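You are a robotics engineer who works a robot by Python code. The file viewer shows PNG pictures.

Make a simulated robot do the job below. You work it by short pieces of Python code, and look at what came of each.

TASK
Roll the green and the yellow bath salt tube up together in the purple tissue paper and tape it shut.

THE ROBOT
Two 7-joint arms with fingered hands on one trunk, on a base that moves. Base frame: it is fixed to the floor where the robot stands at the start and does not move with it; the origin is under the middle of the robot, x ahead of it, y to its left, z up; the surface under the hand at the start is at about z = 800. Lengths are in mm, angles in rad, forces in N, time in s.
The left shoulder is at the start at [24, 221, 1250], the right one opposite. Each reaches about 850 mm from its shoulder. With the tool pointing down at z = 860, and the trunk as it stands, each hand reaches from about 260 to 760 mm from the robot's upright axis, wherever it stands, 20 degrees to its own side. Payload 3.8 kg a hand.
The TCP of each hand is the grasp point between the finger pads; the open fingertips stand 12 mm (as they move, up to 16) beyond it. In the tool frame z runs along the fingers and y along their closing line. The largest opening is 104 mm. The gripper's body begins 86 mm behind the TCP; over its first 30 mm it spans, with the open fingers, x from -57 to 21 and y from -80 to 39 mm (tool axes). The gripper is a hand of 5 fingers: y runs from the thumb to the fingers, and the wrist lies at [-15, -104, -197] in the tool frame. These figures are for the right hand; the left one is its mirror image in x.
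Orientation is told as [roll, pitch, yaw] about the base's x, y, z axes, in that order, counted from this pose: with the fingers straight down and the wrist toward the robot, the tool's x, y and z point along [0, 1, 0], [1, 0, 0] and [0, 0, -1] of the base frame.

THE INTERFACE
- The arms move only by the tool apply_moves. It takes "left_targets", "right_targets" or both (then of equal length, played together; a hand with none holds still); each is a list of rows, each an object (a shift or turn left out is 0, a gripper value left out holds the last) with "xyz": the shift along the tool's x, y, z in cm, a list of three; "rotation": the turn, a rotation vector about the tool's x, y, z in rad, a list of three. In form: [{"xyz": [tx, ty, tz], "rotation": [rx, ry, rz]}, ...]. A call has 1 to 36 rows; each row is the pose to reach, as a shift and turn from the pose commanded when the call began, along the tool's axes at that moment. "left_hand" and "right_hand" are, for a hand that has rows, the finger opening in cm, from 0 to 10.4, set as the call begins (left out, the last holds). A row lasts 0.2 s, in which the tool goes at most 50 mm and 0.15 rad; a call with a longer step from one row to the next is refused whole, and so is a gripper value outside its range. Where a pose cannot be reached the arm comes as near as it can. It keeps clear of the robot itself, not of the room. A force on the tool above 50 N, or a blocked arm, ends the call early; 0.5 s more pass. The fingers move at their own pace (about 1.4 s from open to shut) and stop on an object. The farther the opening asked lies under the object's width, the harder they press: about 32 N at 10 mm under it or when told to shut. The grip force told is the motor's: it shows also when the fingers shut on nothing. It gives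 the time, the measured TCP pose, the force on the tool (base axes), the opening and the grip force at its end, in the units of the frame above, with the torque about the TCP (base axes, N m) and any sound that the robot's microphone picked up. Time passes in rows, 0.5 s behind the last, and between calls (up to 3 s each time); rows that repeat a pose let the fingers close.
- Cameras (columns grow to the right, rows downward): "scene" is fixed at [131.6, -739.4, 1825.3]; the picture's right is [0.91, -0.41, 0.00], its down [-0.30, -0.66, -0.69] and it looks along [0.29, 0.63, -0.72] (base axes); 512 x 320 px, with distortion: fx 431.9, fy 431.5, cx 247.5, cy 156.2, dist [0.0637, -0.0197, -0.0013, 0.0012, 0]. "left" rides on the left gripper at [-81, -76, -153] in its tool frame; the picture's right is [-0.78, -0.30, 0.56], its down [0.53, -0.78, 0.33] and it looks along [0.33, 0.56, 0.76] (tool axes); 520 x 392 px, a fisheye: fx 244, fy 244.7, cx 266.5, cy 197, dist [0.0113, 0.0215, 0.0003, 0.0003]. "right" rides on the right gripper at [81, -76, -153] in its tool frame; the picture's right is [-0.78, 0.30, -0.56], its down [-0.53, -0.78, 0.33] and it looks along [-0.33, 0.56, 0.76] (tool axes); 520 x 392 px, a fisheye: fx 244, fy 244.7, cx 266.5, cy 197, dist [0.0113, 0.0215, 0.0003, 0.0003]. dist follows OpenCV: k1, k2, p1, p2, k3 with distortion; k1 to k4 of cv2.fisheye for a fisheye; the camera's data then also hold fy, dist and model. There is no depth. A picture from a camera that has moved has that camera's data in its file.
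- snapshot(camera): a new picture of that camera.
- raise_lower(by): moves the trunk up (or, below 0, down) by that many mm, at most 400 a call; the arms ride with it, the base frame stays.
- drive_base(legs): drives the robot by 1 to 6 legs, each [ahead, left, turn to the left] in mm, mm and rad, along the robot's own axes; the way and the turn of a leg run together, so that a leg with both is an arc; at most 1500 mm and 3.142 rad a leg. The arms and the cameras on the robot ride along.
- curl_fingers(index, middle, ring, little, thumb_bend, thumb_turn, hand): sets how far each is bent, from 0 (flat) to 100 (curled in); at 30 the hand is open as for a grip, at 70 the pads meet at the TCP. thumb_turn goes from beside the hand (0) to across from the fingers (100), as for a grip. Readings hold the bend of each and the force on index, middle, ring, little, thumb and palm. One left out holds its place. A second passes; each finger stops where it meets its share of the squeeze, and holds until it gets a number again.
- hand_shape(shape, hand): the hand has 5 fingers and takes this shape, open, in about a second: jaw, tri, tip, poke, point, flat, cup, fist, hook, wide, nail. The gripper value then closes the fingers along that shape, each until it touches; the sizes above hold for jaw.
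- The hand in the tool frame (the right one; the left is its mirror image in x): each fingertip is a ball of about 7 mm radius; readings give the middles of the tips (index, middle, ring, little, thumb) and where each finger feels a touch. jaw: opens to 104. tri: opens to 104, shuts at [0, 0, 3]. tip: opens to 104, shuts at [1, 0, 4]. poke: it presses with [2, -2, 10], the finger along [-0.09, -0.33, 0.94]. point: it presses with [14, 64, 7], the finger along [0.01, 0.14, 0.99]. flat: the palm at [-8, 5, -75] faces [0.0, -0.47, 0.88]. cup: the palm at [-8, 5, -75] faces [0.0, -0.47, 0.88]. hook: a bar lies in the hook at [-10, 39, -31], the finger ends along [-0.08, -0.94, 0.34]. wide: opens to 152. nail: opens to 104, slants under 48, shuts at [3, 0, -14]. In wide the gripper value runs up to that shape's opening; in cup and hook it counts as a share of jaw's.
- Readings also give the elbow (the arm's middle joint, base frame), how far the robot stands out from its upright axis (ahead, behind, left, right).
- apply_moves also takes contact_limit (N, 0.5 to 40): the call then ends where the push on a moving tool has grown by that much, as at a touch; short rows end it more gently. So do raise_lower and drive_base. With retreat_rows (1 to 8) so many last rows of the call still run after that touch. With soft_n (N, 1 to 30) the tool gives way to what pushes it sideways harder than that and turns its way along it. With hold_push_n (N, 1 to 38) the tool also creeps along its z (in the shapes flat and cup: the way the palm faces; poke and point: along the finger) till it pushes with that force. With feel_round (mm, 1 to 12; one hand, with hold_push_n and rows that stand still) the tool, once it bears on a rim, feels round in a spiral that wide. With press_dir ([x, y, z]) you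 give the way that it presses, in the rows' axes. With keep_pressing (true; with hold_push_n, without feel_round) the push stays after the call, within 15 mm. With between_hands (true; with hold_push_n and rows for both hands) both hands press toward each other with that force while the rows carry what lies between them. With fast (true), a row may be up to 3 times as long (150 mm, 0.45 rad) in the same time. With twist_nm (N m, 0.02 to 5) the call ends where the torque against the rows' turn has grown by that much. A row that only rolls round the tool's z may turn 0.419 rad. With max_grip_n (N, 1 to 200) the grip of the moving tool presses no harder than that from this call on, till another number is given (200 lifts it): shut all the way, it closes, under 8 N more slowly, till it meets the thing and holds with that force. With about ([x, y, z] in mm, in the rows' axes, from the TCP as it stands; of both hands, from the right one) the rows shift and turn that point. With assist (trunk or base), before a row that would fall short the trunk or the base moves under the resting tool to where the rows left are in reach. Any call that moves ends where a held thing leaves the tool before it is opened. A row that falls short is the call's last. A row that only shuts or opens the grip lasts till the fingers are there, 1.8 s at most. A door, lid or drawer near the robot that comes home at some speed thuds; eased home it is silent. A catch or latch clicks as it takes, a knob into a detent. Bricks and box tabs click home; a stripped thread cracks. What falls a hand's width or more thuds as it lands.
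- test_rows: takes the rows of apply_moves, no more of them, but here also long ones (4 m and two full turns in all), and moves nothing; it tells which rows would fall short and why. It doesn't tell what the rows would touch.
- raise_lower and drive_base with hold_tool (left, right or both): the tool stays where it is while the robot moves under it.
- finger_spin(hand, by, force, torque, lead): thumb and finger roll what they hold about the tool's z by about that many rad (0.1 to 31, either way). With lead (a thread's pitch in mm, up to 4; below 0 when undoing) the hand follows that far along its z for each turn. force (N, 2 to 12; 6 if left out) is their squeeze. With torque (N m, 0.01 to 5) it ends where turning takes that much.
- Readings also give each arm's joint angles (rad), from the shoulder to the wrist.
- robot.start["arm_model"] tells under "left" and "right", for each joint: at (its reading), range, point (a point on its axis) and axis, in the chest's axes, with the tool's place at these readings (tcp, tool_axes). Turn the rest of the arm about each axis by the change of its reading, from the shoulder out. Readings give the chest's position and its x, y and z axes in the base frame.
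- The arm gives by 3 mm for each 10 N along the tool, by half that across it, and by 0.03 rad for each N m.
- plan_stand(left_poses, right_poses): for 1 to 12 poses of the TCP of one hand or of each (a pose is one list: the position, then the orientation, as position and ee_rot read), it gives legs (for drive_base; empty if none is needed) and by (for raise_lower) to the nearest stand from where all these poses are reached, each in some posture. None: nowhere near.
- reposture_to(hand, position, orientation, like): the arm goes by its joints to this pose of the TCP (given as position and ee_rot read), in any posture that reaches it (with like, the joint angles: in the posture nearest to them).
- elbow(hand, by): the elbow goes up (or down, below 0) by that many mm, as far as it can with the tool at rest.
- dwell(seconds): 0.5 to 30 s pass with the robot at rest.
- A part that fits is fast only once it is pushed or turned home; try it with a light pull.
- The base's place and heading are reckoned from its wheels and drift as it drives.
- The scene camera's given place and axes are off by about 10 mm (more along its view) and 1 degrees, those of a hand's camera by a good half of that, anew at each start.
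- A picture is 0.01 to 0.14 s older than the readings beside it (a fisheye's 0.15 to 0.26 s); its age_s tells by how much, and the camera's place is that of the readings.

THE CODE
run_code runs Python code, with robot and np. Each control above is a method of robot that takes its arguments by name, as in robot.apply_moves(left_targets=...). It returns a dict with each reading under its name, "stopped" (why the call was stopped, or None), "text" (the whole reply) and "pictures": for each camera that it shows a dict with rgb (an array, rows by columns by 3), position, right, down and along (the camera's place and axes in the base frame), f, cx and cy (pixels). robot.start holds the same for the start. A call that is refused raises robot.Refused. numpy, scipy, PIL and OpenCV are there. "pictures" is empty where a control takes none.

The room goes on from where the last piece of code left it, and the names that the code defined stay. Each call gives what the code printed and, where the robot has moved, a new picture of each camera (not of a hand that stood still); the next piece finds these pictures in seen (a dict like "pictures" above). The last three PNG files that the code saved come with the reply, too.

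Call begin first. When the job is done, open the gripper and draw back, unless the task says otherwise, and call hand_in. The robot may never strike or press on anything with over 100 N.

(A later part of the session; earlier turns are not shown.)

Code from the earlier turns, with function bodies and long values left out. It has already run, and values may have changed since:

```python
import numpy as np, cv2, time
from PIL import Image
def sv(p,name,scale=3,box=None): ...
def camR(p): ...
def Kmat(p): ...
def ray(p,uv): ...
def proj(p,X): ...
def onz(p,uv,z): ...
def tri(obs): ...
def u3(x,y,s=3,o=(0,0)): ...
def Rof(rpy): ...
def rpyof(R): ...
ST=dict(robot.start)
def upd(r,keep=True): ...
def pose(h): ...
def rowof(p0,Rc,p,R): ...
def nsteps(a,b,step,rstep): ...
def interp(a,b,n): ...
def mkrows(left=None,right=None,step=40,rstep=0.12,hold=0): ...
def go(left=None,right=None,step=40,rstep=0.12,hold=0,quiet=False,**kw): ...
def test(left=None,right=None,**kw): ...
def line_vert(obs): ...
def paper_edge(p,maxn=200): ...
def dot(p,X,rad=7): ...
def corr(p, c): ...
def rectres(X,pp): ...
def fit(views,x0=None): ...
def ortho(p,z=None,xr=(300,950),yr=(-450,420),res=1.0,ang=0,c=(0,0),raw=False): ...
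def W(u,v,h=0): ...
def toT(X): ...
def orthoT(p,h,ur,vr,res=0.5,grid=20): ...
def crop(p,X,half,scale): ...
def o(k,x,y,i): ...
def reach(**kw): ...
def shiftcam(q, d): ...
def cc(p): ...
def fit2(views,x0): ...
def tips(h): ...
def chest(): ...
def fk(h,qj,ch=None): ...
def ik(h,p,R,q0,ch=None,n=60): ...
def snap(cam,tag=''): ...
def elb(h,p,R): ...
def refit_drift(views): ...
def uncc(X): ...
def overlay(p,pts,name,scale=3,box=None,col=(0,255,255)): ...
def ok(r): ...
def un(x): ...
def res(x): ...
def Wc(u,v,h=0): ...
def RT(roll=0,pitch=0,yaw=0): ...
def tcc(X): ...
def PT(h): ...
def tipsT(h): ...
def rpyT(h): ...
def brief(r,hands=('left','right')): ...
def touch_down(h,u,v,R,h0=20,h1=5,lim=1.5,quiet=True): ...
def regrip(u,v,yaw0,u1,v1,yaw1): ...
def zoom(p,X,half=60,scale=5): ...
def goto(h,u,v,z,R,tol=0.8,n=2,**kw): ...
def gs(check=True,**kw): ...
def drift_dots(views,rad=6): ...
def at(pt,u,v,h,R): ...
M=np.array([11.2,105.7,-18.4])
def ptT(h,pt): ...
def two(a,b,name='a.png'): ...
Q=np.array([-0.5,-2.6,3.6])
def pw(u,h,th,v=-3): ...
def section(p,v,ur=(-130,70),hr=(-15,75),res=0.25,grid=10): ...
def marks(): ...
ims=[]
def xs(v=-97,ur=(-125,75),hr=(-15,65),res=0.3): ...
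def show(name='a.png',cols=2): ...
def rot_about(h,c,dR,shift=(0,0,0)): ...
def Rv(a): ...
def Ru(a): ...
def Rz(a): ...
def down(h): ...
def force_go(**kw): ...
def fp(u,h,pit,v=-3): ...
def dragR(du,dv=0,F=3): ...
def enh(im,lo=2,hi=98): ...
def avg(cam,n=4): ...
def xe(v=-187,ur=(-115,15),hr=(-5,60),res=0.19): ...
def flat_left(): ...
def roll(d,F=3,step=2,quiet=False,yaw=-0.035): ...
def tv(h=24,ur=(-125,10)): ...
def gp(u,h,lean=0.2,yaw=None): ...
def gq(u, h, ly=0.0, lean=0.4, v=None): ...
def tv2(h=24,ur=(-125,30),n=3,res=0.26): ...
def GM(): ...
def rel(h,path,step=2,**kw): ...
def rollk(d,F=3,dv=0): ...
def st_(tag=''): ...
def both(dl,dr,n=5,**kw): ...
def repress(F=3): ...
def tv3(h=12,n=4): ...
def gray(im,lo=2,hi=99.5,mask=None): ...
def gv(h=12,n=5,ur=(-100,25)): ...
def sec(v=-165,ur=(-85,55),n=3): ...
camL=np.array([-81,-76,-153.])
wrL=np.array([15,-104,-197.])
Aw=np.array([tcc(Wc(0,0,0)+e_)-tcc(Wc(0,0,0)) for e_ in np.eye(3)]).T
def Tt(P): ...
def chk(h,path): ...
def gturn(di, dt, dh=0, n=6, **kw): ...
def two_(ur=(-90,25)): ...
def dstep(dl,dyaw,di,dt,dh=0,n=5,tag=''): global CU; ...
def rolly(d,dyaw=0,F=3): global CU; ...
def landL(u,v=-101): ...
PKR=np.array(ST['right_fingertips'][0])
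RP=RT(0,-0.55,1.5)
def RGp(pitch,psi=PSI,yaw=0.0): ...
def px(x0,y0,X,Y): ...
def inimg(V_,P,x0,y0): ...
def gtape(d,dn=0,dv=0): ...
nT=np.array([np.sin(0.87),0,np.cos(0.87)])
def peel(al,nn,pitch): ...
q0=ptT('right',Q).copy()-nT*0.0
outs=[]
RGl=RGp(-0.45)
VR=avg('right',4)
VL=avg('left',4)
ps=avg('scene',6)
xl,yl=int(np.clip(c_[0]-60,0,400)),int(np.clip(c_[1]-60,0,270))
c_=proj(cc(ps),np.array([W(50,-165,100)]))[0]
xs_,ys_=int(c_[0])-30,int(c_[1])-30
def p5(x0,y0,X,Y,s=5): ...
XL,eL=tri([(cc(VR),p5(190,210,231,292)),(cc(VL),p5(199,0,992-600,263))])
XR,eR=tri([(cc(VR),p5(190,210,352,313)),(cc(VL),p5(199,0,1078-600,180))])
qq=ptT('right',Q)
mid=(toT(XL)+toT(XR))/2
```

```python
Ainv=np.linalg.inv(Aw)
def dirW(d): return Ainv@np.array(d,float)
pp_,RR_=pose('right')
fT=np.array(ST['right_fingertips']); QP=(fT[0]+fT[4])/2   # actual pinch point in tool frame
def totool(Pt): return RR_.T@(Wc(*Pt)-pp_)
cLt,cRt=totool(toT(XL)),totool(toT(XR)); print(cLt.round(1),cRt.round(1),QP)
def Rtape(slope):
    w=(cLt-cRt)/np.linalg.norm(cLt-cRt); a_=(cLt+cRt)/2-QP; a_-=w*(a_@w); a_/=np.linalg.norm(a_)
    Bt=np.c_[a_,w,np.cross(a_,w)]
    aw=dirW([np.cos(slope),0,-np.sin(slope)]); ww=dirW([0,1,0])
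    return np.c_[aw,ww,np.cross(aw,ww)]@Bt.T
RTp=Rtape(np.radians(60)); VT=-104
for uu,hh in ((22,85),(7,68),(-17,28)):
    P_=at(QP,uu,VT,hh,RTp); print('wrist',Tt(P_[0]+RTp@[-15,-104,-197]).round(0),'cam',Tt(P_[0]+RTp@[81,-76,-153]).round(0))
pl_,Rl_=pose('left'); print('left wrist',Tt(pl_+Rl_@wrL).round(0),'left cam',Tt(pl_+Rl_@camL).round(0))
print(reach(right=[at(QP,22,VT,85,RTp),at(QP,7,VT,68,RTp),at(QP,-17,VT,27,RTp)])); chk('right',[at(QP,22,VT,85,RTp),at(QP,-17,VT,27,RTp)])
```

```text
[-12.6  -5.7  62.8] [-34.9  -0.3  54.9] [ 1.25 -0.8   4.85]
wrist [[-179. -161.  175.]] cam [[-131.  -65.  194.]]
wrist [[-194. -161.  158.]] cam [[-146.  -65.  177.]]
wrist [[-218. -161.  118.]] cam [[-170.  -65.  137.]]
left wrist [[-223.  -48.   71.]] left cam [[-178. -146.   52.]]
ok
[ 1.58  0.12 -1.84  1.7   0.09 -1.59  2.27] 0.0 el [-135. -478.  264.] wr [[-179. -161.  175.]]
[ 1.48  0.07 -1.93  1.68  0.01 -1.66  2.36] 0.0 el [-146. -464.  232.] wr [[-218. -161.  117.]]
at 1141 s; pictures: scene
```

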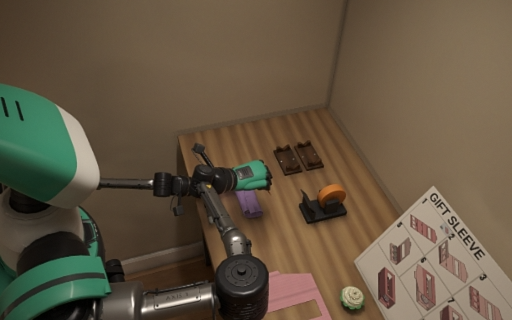

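```python
RTp=Rtape(np.radians(64))
r=gs(right=[at(QP,30,-125,110,RTp),at(QP,24,VT,80,RTp)],step=8,rstep=0.04,hold=2,contact_limit=3); print(ptT('right',QP),ST['right_fingertips'][0],ST['right_fingertips'][4])
VR=avg('right',5); VL=avg('left',5)
def zm(V_,x0,y0,w,h_,s,pts=()):
    im_=cv2.resize(enh(V_['rgb'][y0:y0+h_,x0:x0+w]),None,fx=s,fy=s,interpolation=cv2.INTER_CUBIC)
    if len(pts):
        for q_ in (proj(cc(V_),np.array([W(*p_) for p_ in pts]))-[x0,y0]+0.5)*s: cv2.circle(im_,(int(q_[0]),int(q_[1])),3,(0,255,255),-1)
    return im_
pp_,RR_=pose('right'); pred=[tuple(tcc(pp_+RR_@c_)) for c_ in (cLt,cRt)]; print(np.round(pred,1))
refs=pred+[(9,-100,26.5),(2,-140,28),(-16,-104,13),(-16,-140,13)]
Image.fromarray(np.hstack([zm(VR,170,220,150,130,6,refs),zm(VL,190,40,150,130,6,refs)])).save('a.png')
ims.clear(); ims.append(enh(orthoT(VR,26,(-40,60),(-200,-60),0.2),1,99.5)); show('b.png',1)
```

```text
R [  21.5 -106.9   84.4] [ 0.467 -0.497 -0.258] F [-0.3, -0.23, 0.01] w 0.0 g 3.7 ff [0.0, 0.0, 0.0, 0.1, 0.1, 0.1] el [-133. -478.  263.]
   left_still pressing with : 3
[  23.4 -104.    80.8] [2.2, 5.3, 5.8] [0.3, -6.9, 3.9]
[[  49.5  -96.7   27.5]
 [  49.5 -121.    27.4]]
at 1145 s; pictures: scene, right, a.png, b.png
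```

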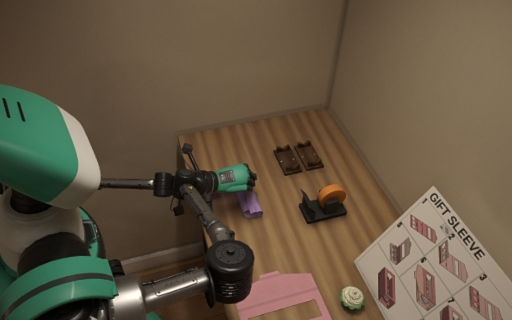

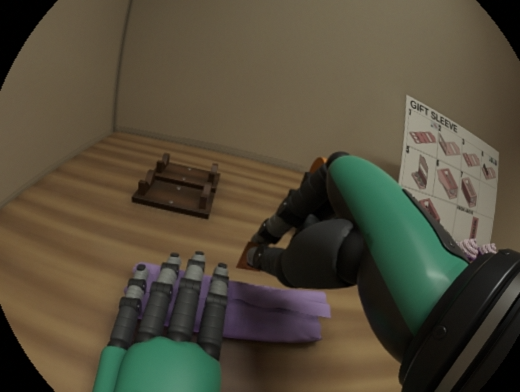

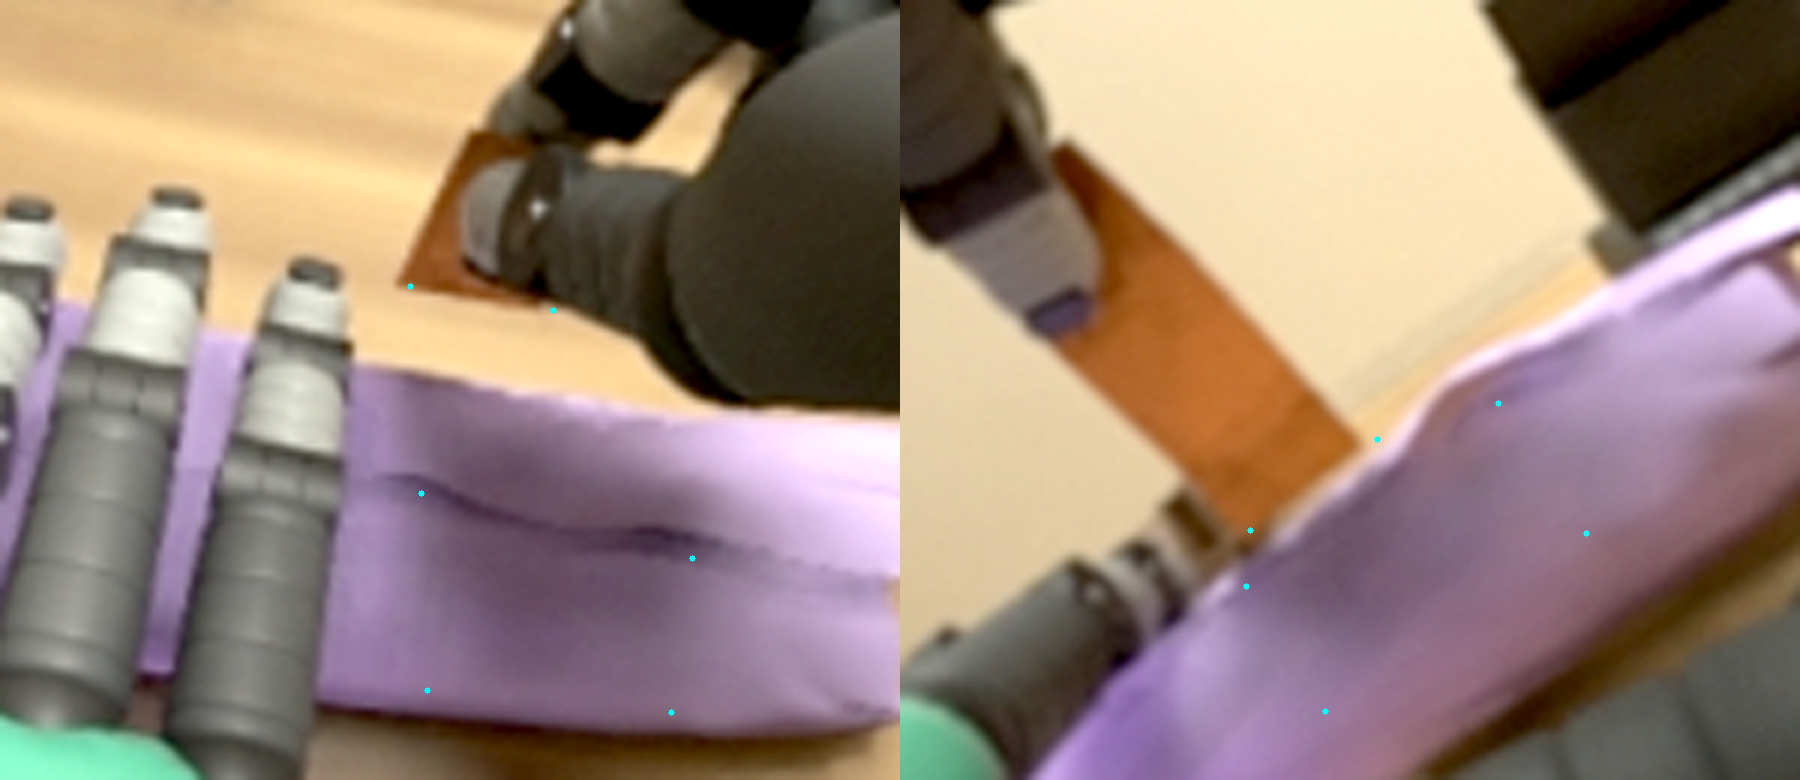

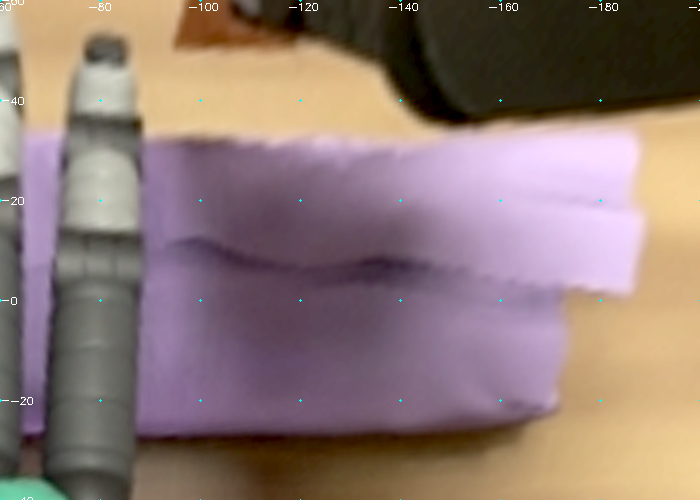

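```python
outs=[]; VT=-103.5
def lay(u,h,step=2,lim=2.5):
    r=force_go(right=[at(QP,u,VT,h,RTp)],step=step,hold=2,contact_limit=lim); print(ptT('right',QP),ST['left_contact_force'])
    VR=avg('right',3); VL=avg('left',3); outs.append(np.hstack([zm(VR,180,215,120,110,3.9),zm(VL,190,55,120,110,3.9)])); return r
def showo(name='a.png',cols=2):
    L_=list(outs)
    while len(L_)%cols: L_.append(np.zeros_like(L_[0]))
    Image.fromarray(np.vstack([np.hstack(L_[i:i+cols]) for i in range(0,len(L_),cols)])).save(name); outs.clear()
for uu,hh in ((22,69.5),(13,69.5),(7,65),(1,59.5)):
    r=lay(uu,hh)
    if r['stopped']: break
showo()
```

```text
R [  20.  -107.1   72.7] [ 0.456 -0.497 -0.253] F [0.17, -0.11, -0.21] w 0.0 g 3.9 ff [0.0, 0.1, 0.1, 0.1, 0.0, 0.0] el [-135. -477.  260.]
   left_still pressing with : 3
[  21.9 -104.2   69. ] [0.2, 0.5, 3.2]
R [  11.3 -105.5   72.1] [ 0.456 -0.497 -0.253] F [-0.2, -0.15, -0.26] w 0.0 g 3.5 ff [0.1, 0.0, 0.0, 0.0, 0.0, 0.0] el [-134. -476.  259.]
   left_still pressing with : 3
[  13.1 -102.7   68.4] [-0.3, -0.4, 3.0]
R [   5.6 -106.4   69.2] [ 0.469 -0.498 -0.258] F [0.21, -0.12, -0.18] w 0.0 g 3.5 ff [0.0, 0.0, 0.0, 0.0, 0.0, 0.1] el [-136. -473.  255.]
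   left_still pressing with : 3
[   7.5 -103.5   65.6] [-1.5, 0.8, 3.3]
R [  -1.4 -107.2   63.3] [ 0.459 -0.497 -0.246] F [0.2, -0.18, -0.31] w 0.0 g 3.3 ff [0.1, 0.0, 0.1, 0.0, 0.1, 0.0] el [-136. -476.  252.]
   left_still pressing with : 3
[   0.4 -104.3   59.6] [0.4, 0.0, 2.9]
at 1153 s; pictures: scene, right, a.png
```

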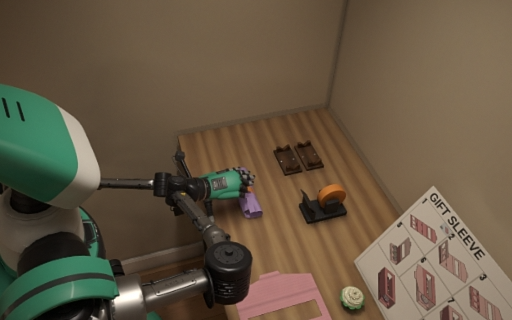

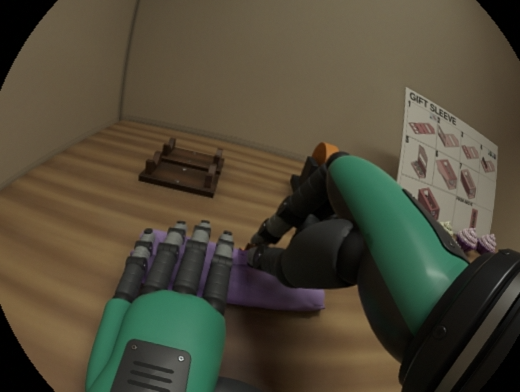

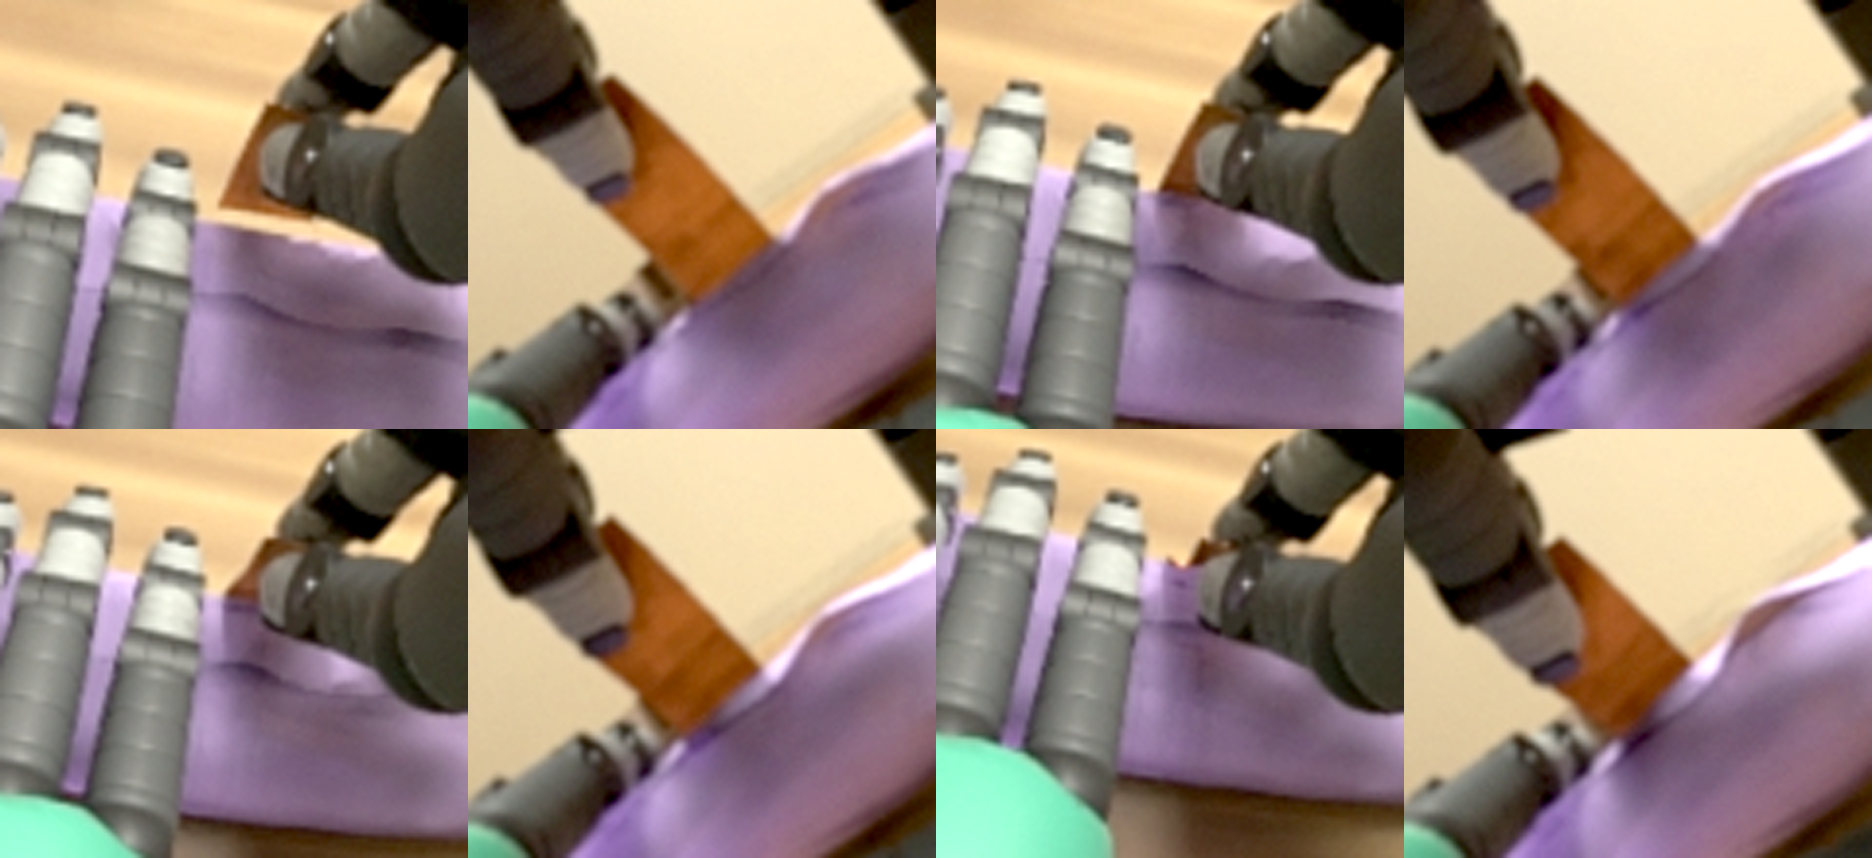

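```python
for uu,hh in ((-5.5,52),(-10,44.5),(-13,38)):
    r=lay(uu,hh)
    if r['stopped']: break
ps=avg('scene',6); outs.append(cv2.resize(enh(ps['rgb'][163:207,205:301]),outs[0].shape[1::-1],interpolation=cv2.INTER_CUBIC))
showo()
```

```text
R [  -7.1 -107.3   56.4] [ 0.456 -0.497 -0.254] F [0.53, -0.14, -0.18] w 0.0 g 3.2 ff [0.1, 0.1, 0.0, 0.1, 0.0, 0.1] el [-140. -469.  249.]
   left_still pressing with : 3
[  -5.2 -104.5   52.7] [0.4, 0.5, 2.7]
R [ -11.9 -105.7   47.5] [ 0.456 -0.497 -0.254] F [0.26, -0.07, 0.1] w 0.0 g 3.5 ff [0.0, 0.0, 0.0, 0.1, 0.0, 0.0] el [-138. -469.  245.]
   left_still pressing with : 3
[ -10.  -102.8   43.8] [0.0, 0.6, 2.7]
R [ -15.3 -106.5   41.9] [ 0.467 -0.499 -0.257] F [0.8, -0.3, -0.23] w 0.0 g 2.8 ff [0.0, 0.0, 0.1, 0.1, 0.1, 0.0] el [-139. -467.  236.]
   left_still pressing with : 3
[ -13.4 -103.6   38.3] [-1.1, 0.2, 3.2]
at 1158 s; pictures: scene, right, a.png
```

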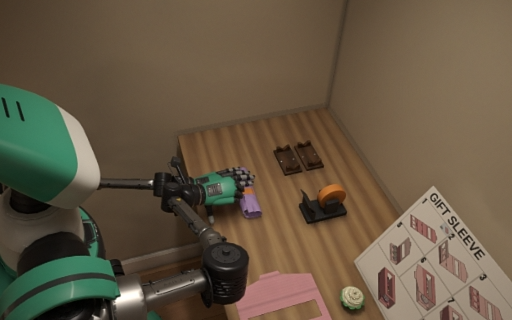

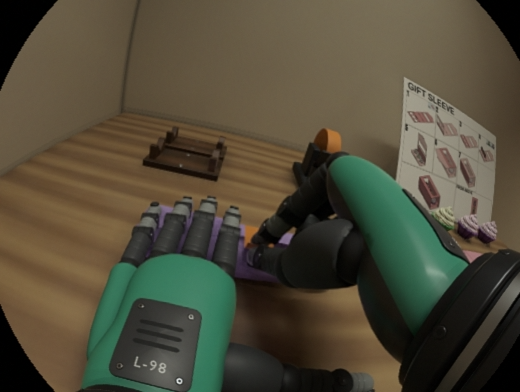

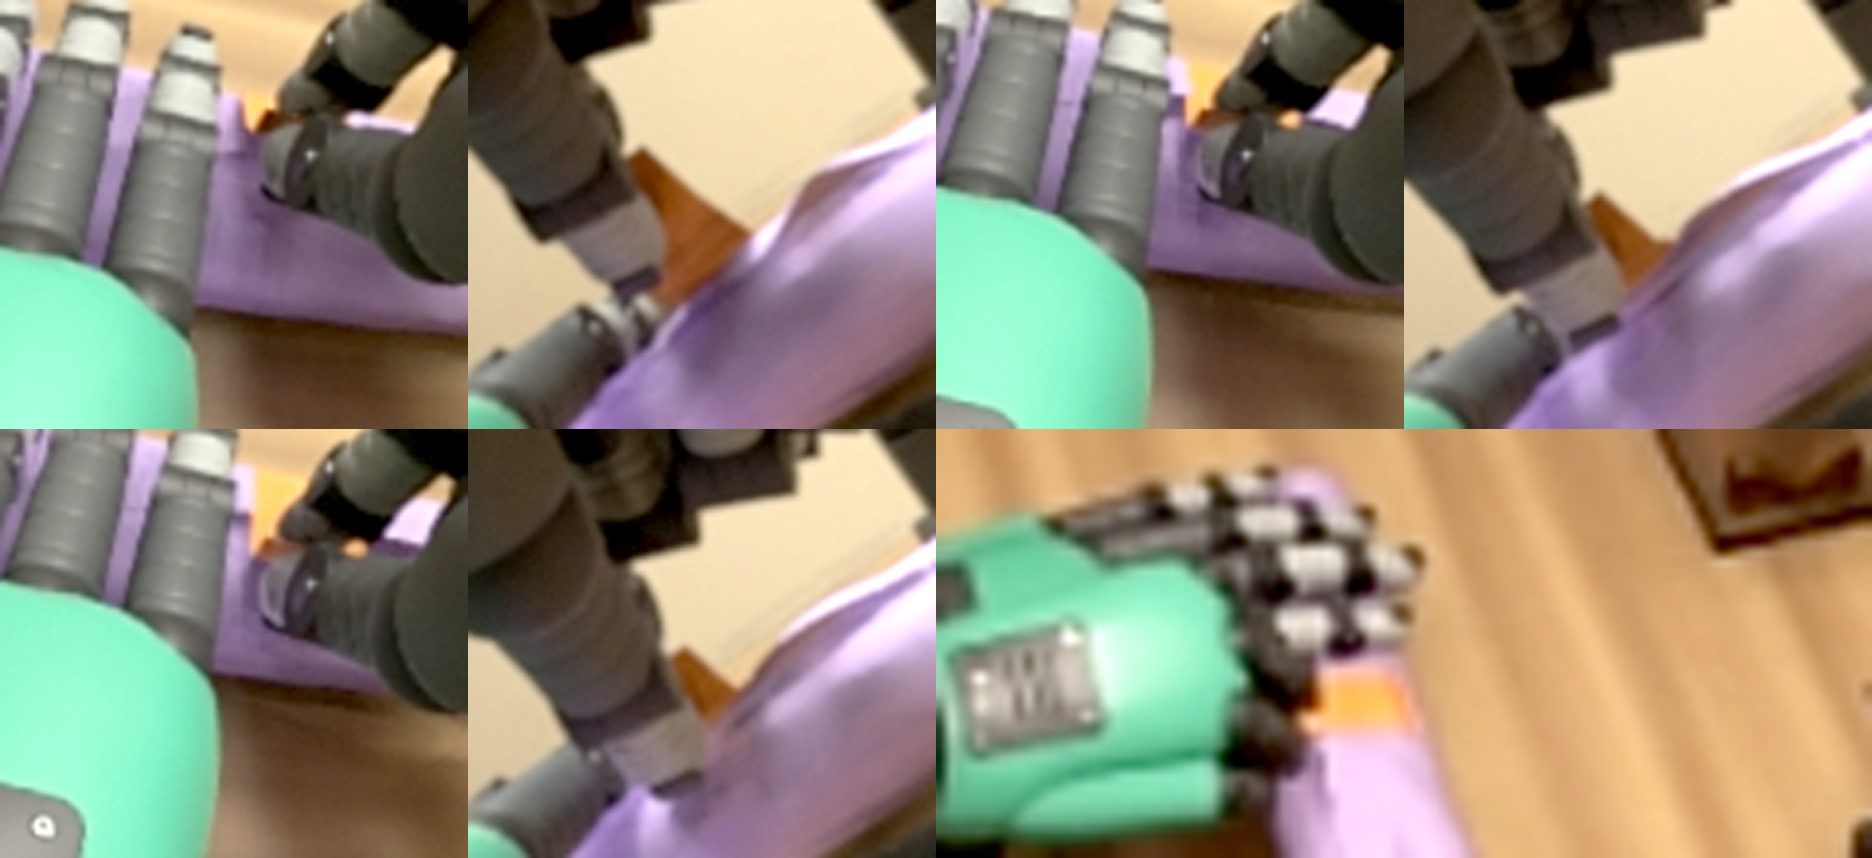

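```python
r=lay(-12.5,33,step=1.2,lim=2.5)
if not r['stopped']: r=lay(-11.5,26,step=1.0,lim=2.5)
print(tipsT('right')[[0,4]],ST['right_finger forces'])
r=go(right=pose('right'),hold=5,hold_push_n=4,press_dir=[float(a_) for a_ in pose('right')[1].T@dirW([0.25,0,-0.97])]); print(tipsT('right')[[0,4]],ST['right_fingertips'][0],ST['right_fingertips'][4],ptT('left',M),ST['left_contact_force'])
VR=avg('right',3); VL=avg('left',3); outs.append(np.hstack([zm(VR,180,215,120,110,3.9),zm(VL,190,55,120,110,3.9)]))
ps=avg('scene',6); outs.append(cv2.resize(enh(ps['rgb'][163:207,205:301]),outs[0].shape[1::-1],interpolation=cv2.INTER_CUBIC))
showo()
```

```text
R [ -14.  -106.4   35.3] [ 0.457 -0.499 -0.254] F [0.33, -0.31, 0.16] w 0.0 g 3.4 ff [0.1, 0.0, 0.1, 0.0, 0.0, 0.0] el [-139. -467.  238.]
   left_still pressing with : 3
[ -12.1 -103.5   31.6] [-0.7, 0.1, 3.7]
R [ -15.3 -107.5   32.1] [ 0.457 -0.499 -0.254] F [0.07, 0.13, 0.47] w 0.0 g 3.1 ff [0.0, 0.1, 0.0, 0.0, 0.0, 0.1] el [-145. -464.  234.]
   left_still pressing with : 3
[ -13.4 -104.6   28.4] [-0.1, 0.5, 3.3]
[[  -7.7 -104.8   31. ]
 [ -19.1 -104.4   25.9]] [0.0, 0.1, 0.0, 0.0, 0.0, 0.1]
R [ -15.5 -106.5   31.2] [ 0.46  -0.499 -0.253] F [-1.4, 0.25, 2.9] w 0.0 g 3.5 ff [0.0, 0.0, 0.0, 0.0, 0.0, 0.1] el [-144. -465.  235.]
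   left_still pressing with : 3
[[  -9.7 -103.6   31.6]
 [ -19.7 -103.    24.3]] [2.9, 4.4, 3.7] [0.4, -7.7, 4.3] [ 49.  -59.1  27.7] [0.3, -1.0, 3.4]
at 1165 s; pictures: scene, right, a.png
```

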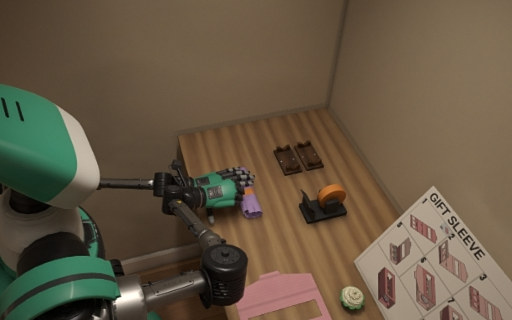

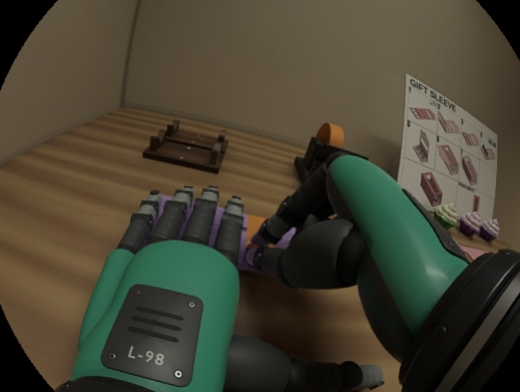

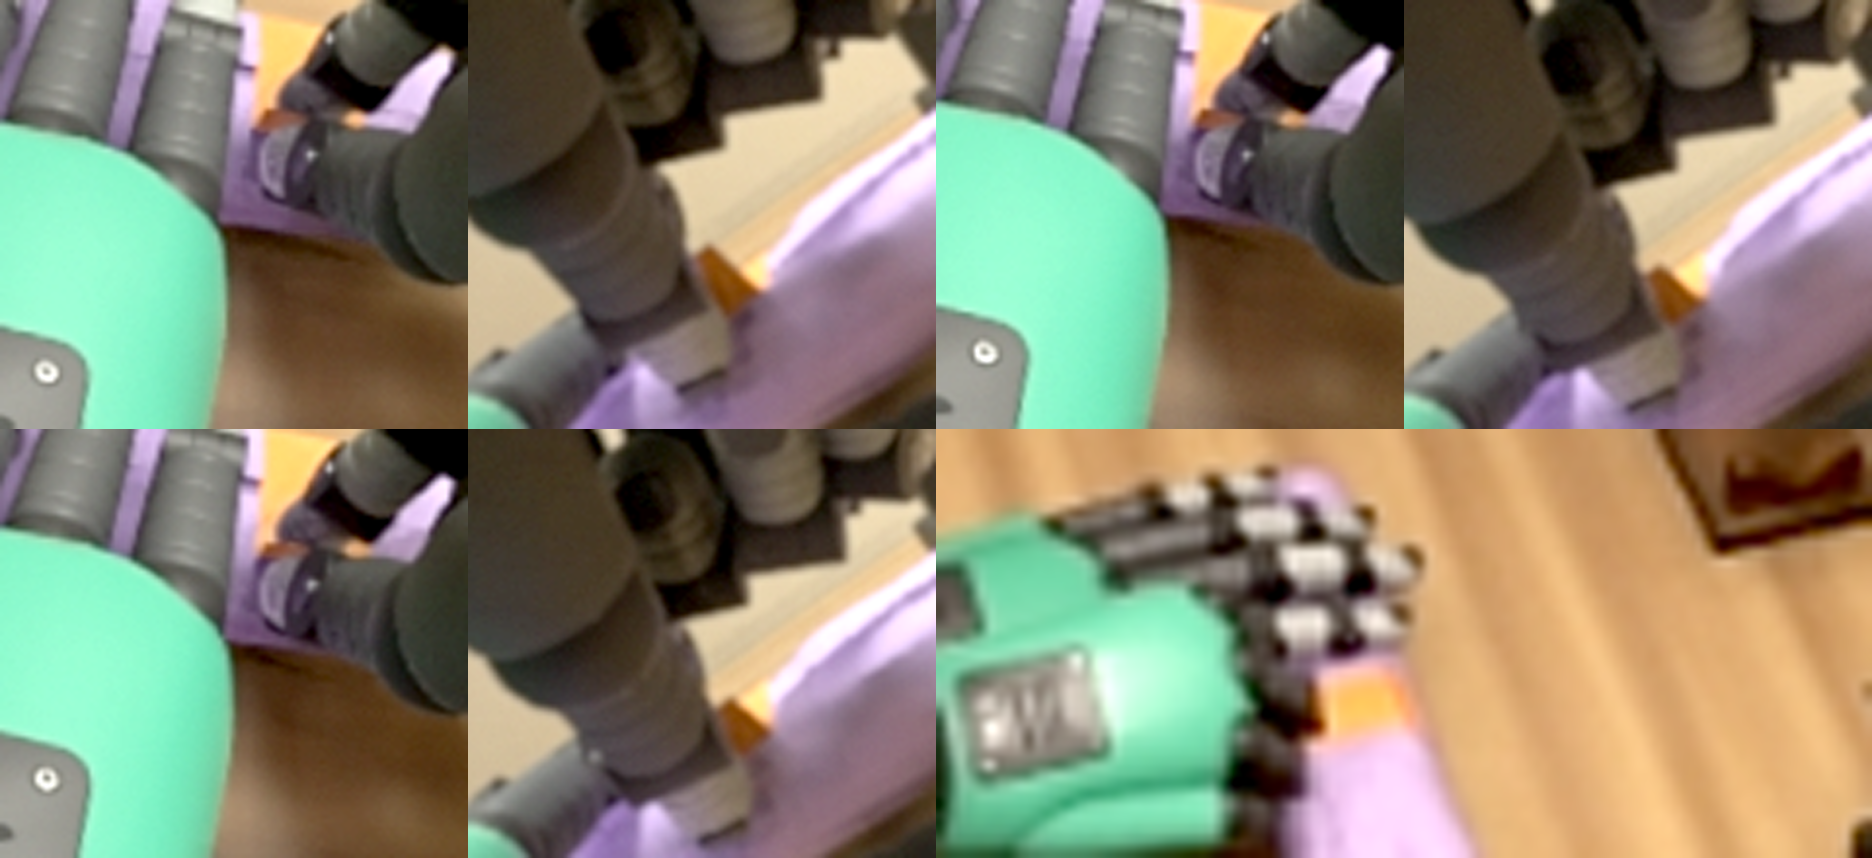

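```python
print(ST['right_bend'])
def shots(org=(180,215),orgL=(190,75)):
    VR=avg('right',3); VL=avg('left',3); outs.append(np.hstack([zm(VR,org[0],org[1],120,110,3.9),zm(VL,orgL[0],orgL[1],120,110,3.9)]))
for tb in (60,52):
    r=upd(robot.curl_fingers(hand='right',thumb_bend=tb)); r=upd(robot.dwell(seconds=1.0)); brief(r,['right']); print(ST['right_bend'],tipsT('right')[[0,4]],ST['right_fingertips'][4]); shots()
showo()
```

```text
[67.0, 97.0, 99.0, 100.0, 70.0, 100.0]
R [ -14.6 -105.9   31.6] [ 0.462 -0.501 -0.255] F [0.24, -0.8, 4.15] w 1.8 g 0.2 ff [0.3, 0.1, 0.0, 0.0, 0.0, 0.0] el [-142. -465.  234.]
   left_still pressing with : 3
[71.0, 97.0, 99.0, 100.0, 70.0, 100.0] [[ -15.3 -102.1   30.1]
 [ -27.5 -101.9   18.5]] [-1.7, -18.1, 4.8]
R [ -14.6 -105.9   31.6] [ 0.462 -0.501 -0.255] F [0.18, -0.19, 4.32] w 1.8 g 0.3 ff [0.5, 0.1, 0.0, 0.0, 0.1, 0.1] el [-142. -465.  234.]
   left_still pressing with : 3
[71.0, 97.0, 99.0, 100.0, 70.0, 100.0] [[ -15.3 -102.1   30.1]
 [ -27.5 -101.9   18.5]] [-1.7, -18.1, 4.8]
at 1170 s; pictures: scene, a.png
```

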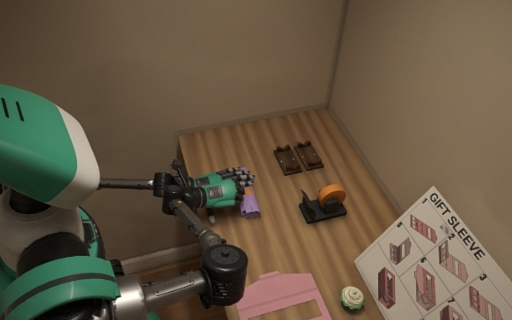

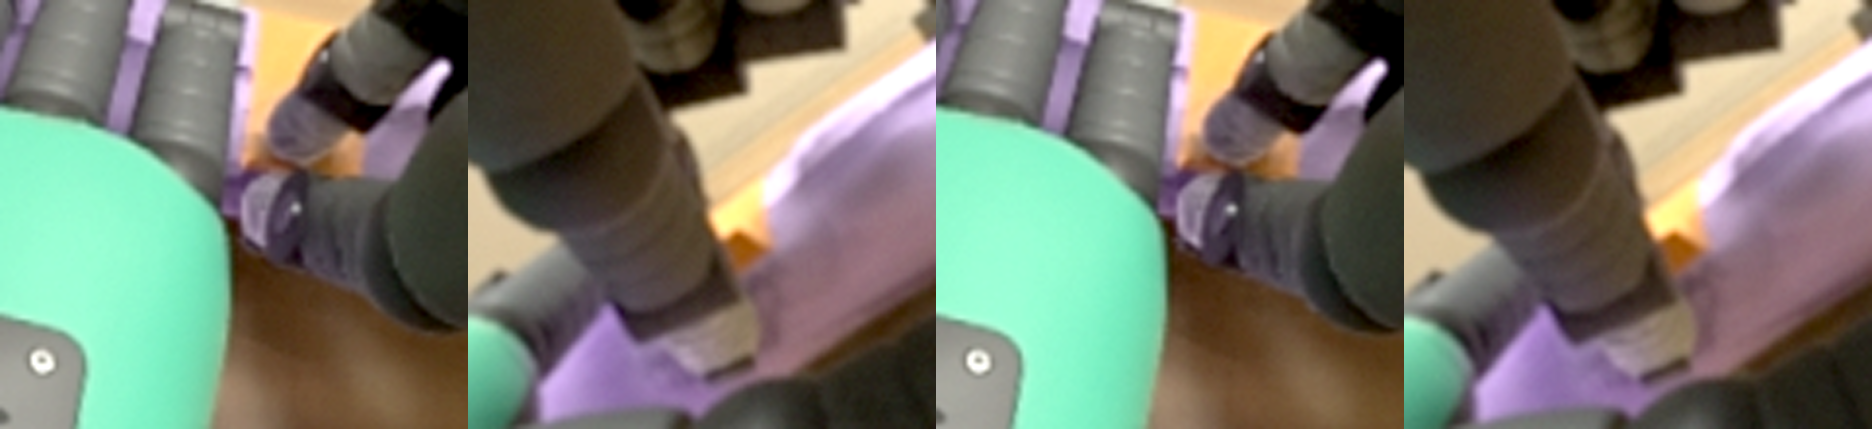

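```python
VR=avg('right',6); a1=zm(VR,225,225,70,70,12)
r=go(right=pose('right'),hold=1,max_grip_n=12); print(ST['right_bend'],tipsT('right')[[0,4]])
r=upd(robot.curl_fingers(hand='right',thumb_bend=45)); r=upd(robot.dwell(seconds=1.0)); brief(r,['right']); print(ST['right_bend'],tipsT('right')[[0,4]],ST['right_fingertips'][4])
VR=avg('right',6); Image.fromarray(np.hstack([a1,zm(VR,225,225,70,70,12)])).save('a.png')
```

```text
R [ -14.6 -105.9   31.6] [ 0.462 -0.501 -0.255] F [0.48, -0.53, 4.61] w 14.7 g 0.2 ff [0.4, 0.0, 0.0, 0.0, 0.0, 0.1] el [-142. -465.  234.]
   left_still pressing with : 3
[71.0, 97.0, 99.0, 100.0, 58.0, 100.0] [[ -15.3 -102.1   30.1]
 [ -39.6 -100.4   13.4]]
R [ -13.1 -107.    31.6] [ 0.463 -0.502 -0.251] F [0.53, -0.94, 5.51] w 23.7 g 0.4 ff [1.0, 0.1, 0.0, 0.0, 0.1, 0.0] el [-143. -467.  232.]
   left_still pressing with : 3
[71.0, 98.0, 99.0, 100.0, 50.0, 100.0] [[ -13.7 -103.2   30.1]
 [ -44.8 -100.3    8.9]] [-3.2, -39.3, 3.3]
at 1173 s; pictures: scene, right, a.png
```

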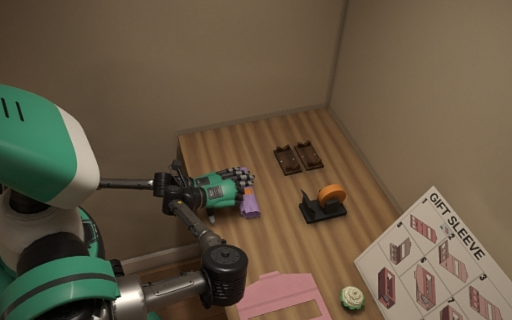

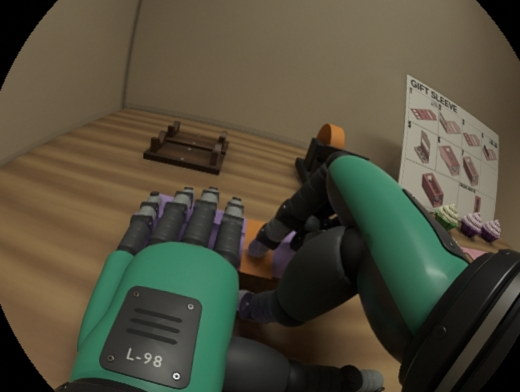

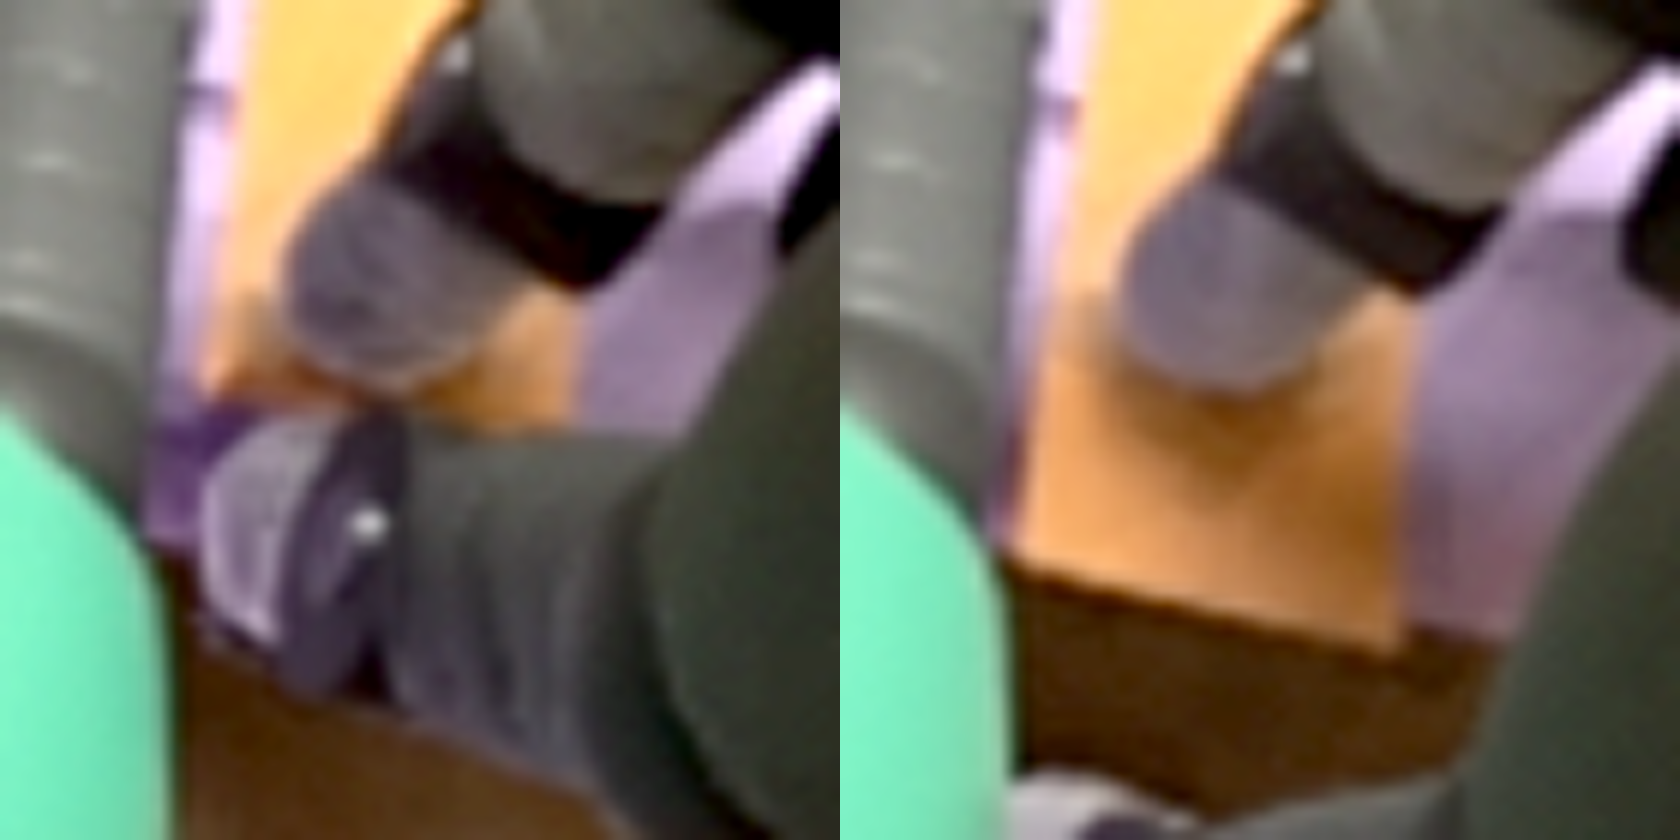

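```python
pp_,RR_=pose('right')
r=force_go(right=[(pp_+np.array([0,0,6.]),RR_)],step=1.5,hold=1); shots()
r=force_go(right=[(pp_+np.array([0,-5,30.]),RR_),(pp_+np.array([10,-40,90.]),RR_)],step=8,hold=1,contact_limit=4); print(PT('right'))
if PT('right')[2]>100:
    r=upd(robot.hand_shape(shape='poke',hand='right')); r=upd(robot.dwell(seconds=1.0))
    pathR=[(Wc(10,-170,130),RT(0.2,-0.6,0.4)),(Wc(40,-150,120),RT(0,-0.55,1.1)),(Wc(70,-95,80),RT(0,-0.15,1.5))]
    chk('right',pathR+[at(PKR,20,-104,33,RP)]); print(reach(right=pathR+[at(PKR,20,-104,33,RP)]))
showo(cols=1)
```

```text
R [ -14.2 -105.5   34.8] [ 0.46  -0.499 -0.247] F [0.3, -0.3, 0.6] w 22.1 g 0.0 ff [0.0, 0.0, 0.1, 0.1, 0.0, 0.0] el [-141. -466.  235.]
   left_still pressing with : 3
R [   2.2 -145.9  121.7] [ 0.462 -0.5   -0.255] F [0.0, -0.7, 0.4] w 22.1 g 0.0 ff [0.1, 0.0, 0.0, 0.0, 0.0, 0.0] el [-131. -519.  280.]
   left_still pressing with : 3
[   2.2 -145.9  121.7]
[ 1.8   0.59 -1.91  2.08  0.09 -1.06  1.91] 0.0 el [-141. -612.  325.] wr [[-147. -295.  228.]]
[ 1.93  0.6  -2.04  1.77  0.07 -0.19  1.66] 0.0 el [-144. -617.  354.] wr [[ -34. -328.  234.]]
[ 2.05 -0.05 -2.49  0.95  0.19  0.63  1.85] 0.0 el [-147. -439.  385.] wr [[  76. -228.  259.]]
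[ 1.7   0.38 -2.02  1.33  0.24  0.35  1.25] 0.0 el [-129. -555.  293.] wr [[  24. -298.  149.]]
ok
at 1182 s; pictures: scene, right, a.png
```

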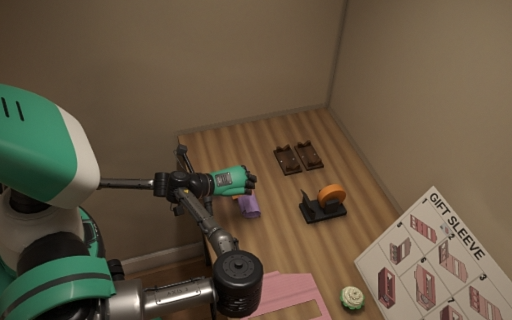

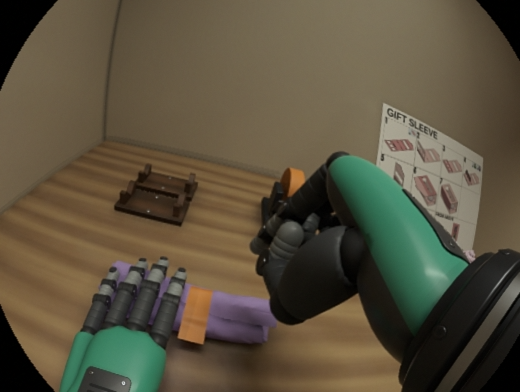

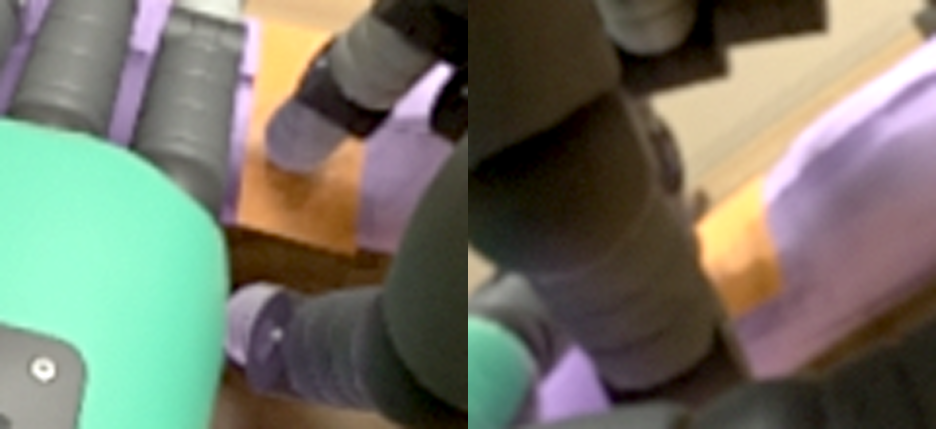

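```python
r=gs(right=pathR[:2],step=20,rstep=0.08)
if ok(r): r=gs(right=[(Wc(72,-100,72),RT(0,-0.2,1.5))],step=20,rstep=0.08,hold=2,contact_limit=4)
ims.clear(); pr=avg('right',6); print(tcc(pr['position']),ST['right_joint angles'])
Image.fromarray(enh(orthoT(pr,26,(-45,65),(-205,20),0.16,grid=10),1,99.5)).save('a.png')
VL=avg('left',5); Image.fromarray(zm(VL,190,60,150,130,7)).save('b.png')
```

```text
R [  39.9 -151.2  119.3] [ 0.004 -0.551  1.096] F [0.1, 0.6, -1.0] w 0.1 g 0.0 ff [0.0, 0.0, 0.0, 0.0, 0.0, 0.1] el [-144. -619.  356.]
   left_still pressing with : 3
R [ 72.8 -99.9  71.1] [-0.004 -0.196  1.498] F [0.16, 0.34, 0.18] w 0.1 g 0.0 ff [0.0, 0.1, 0.1, 0.1, 0.0, 0.1] el [-135. -463.  366.]
   left_still pressing with : 3
[ -16.409 -198.155  205.746] [1.984, 0.061, -2.309, 1.002, -0.049, 0.586, 1.915]
at 1190 s; pictures: scene, right, a.png, b.png
```

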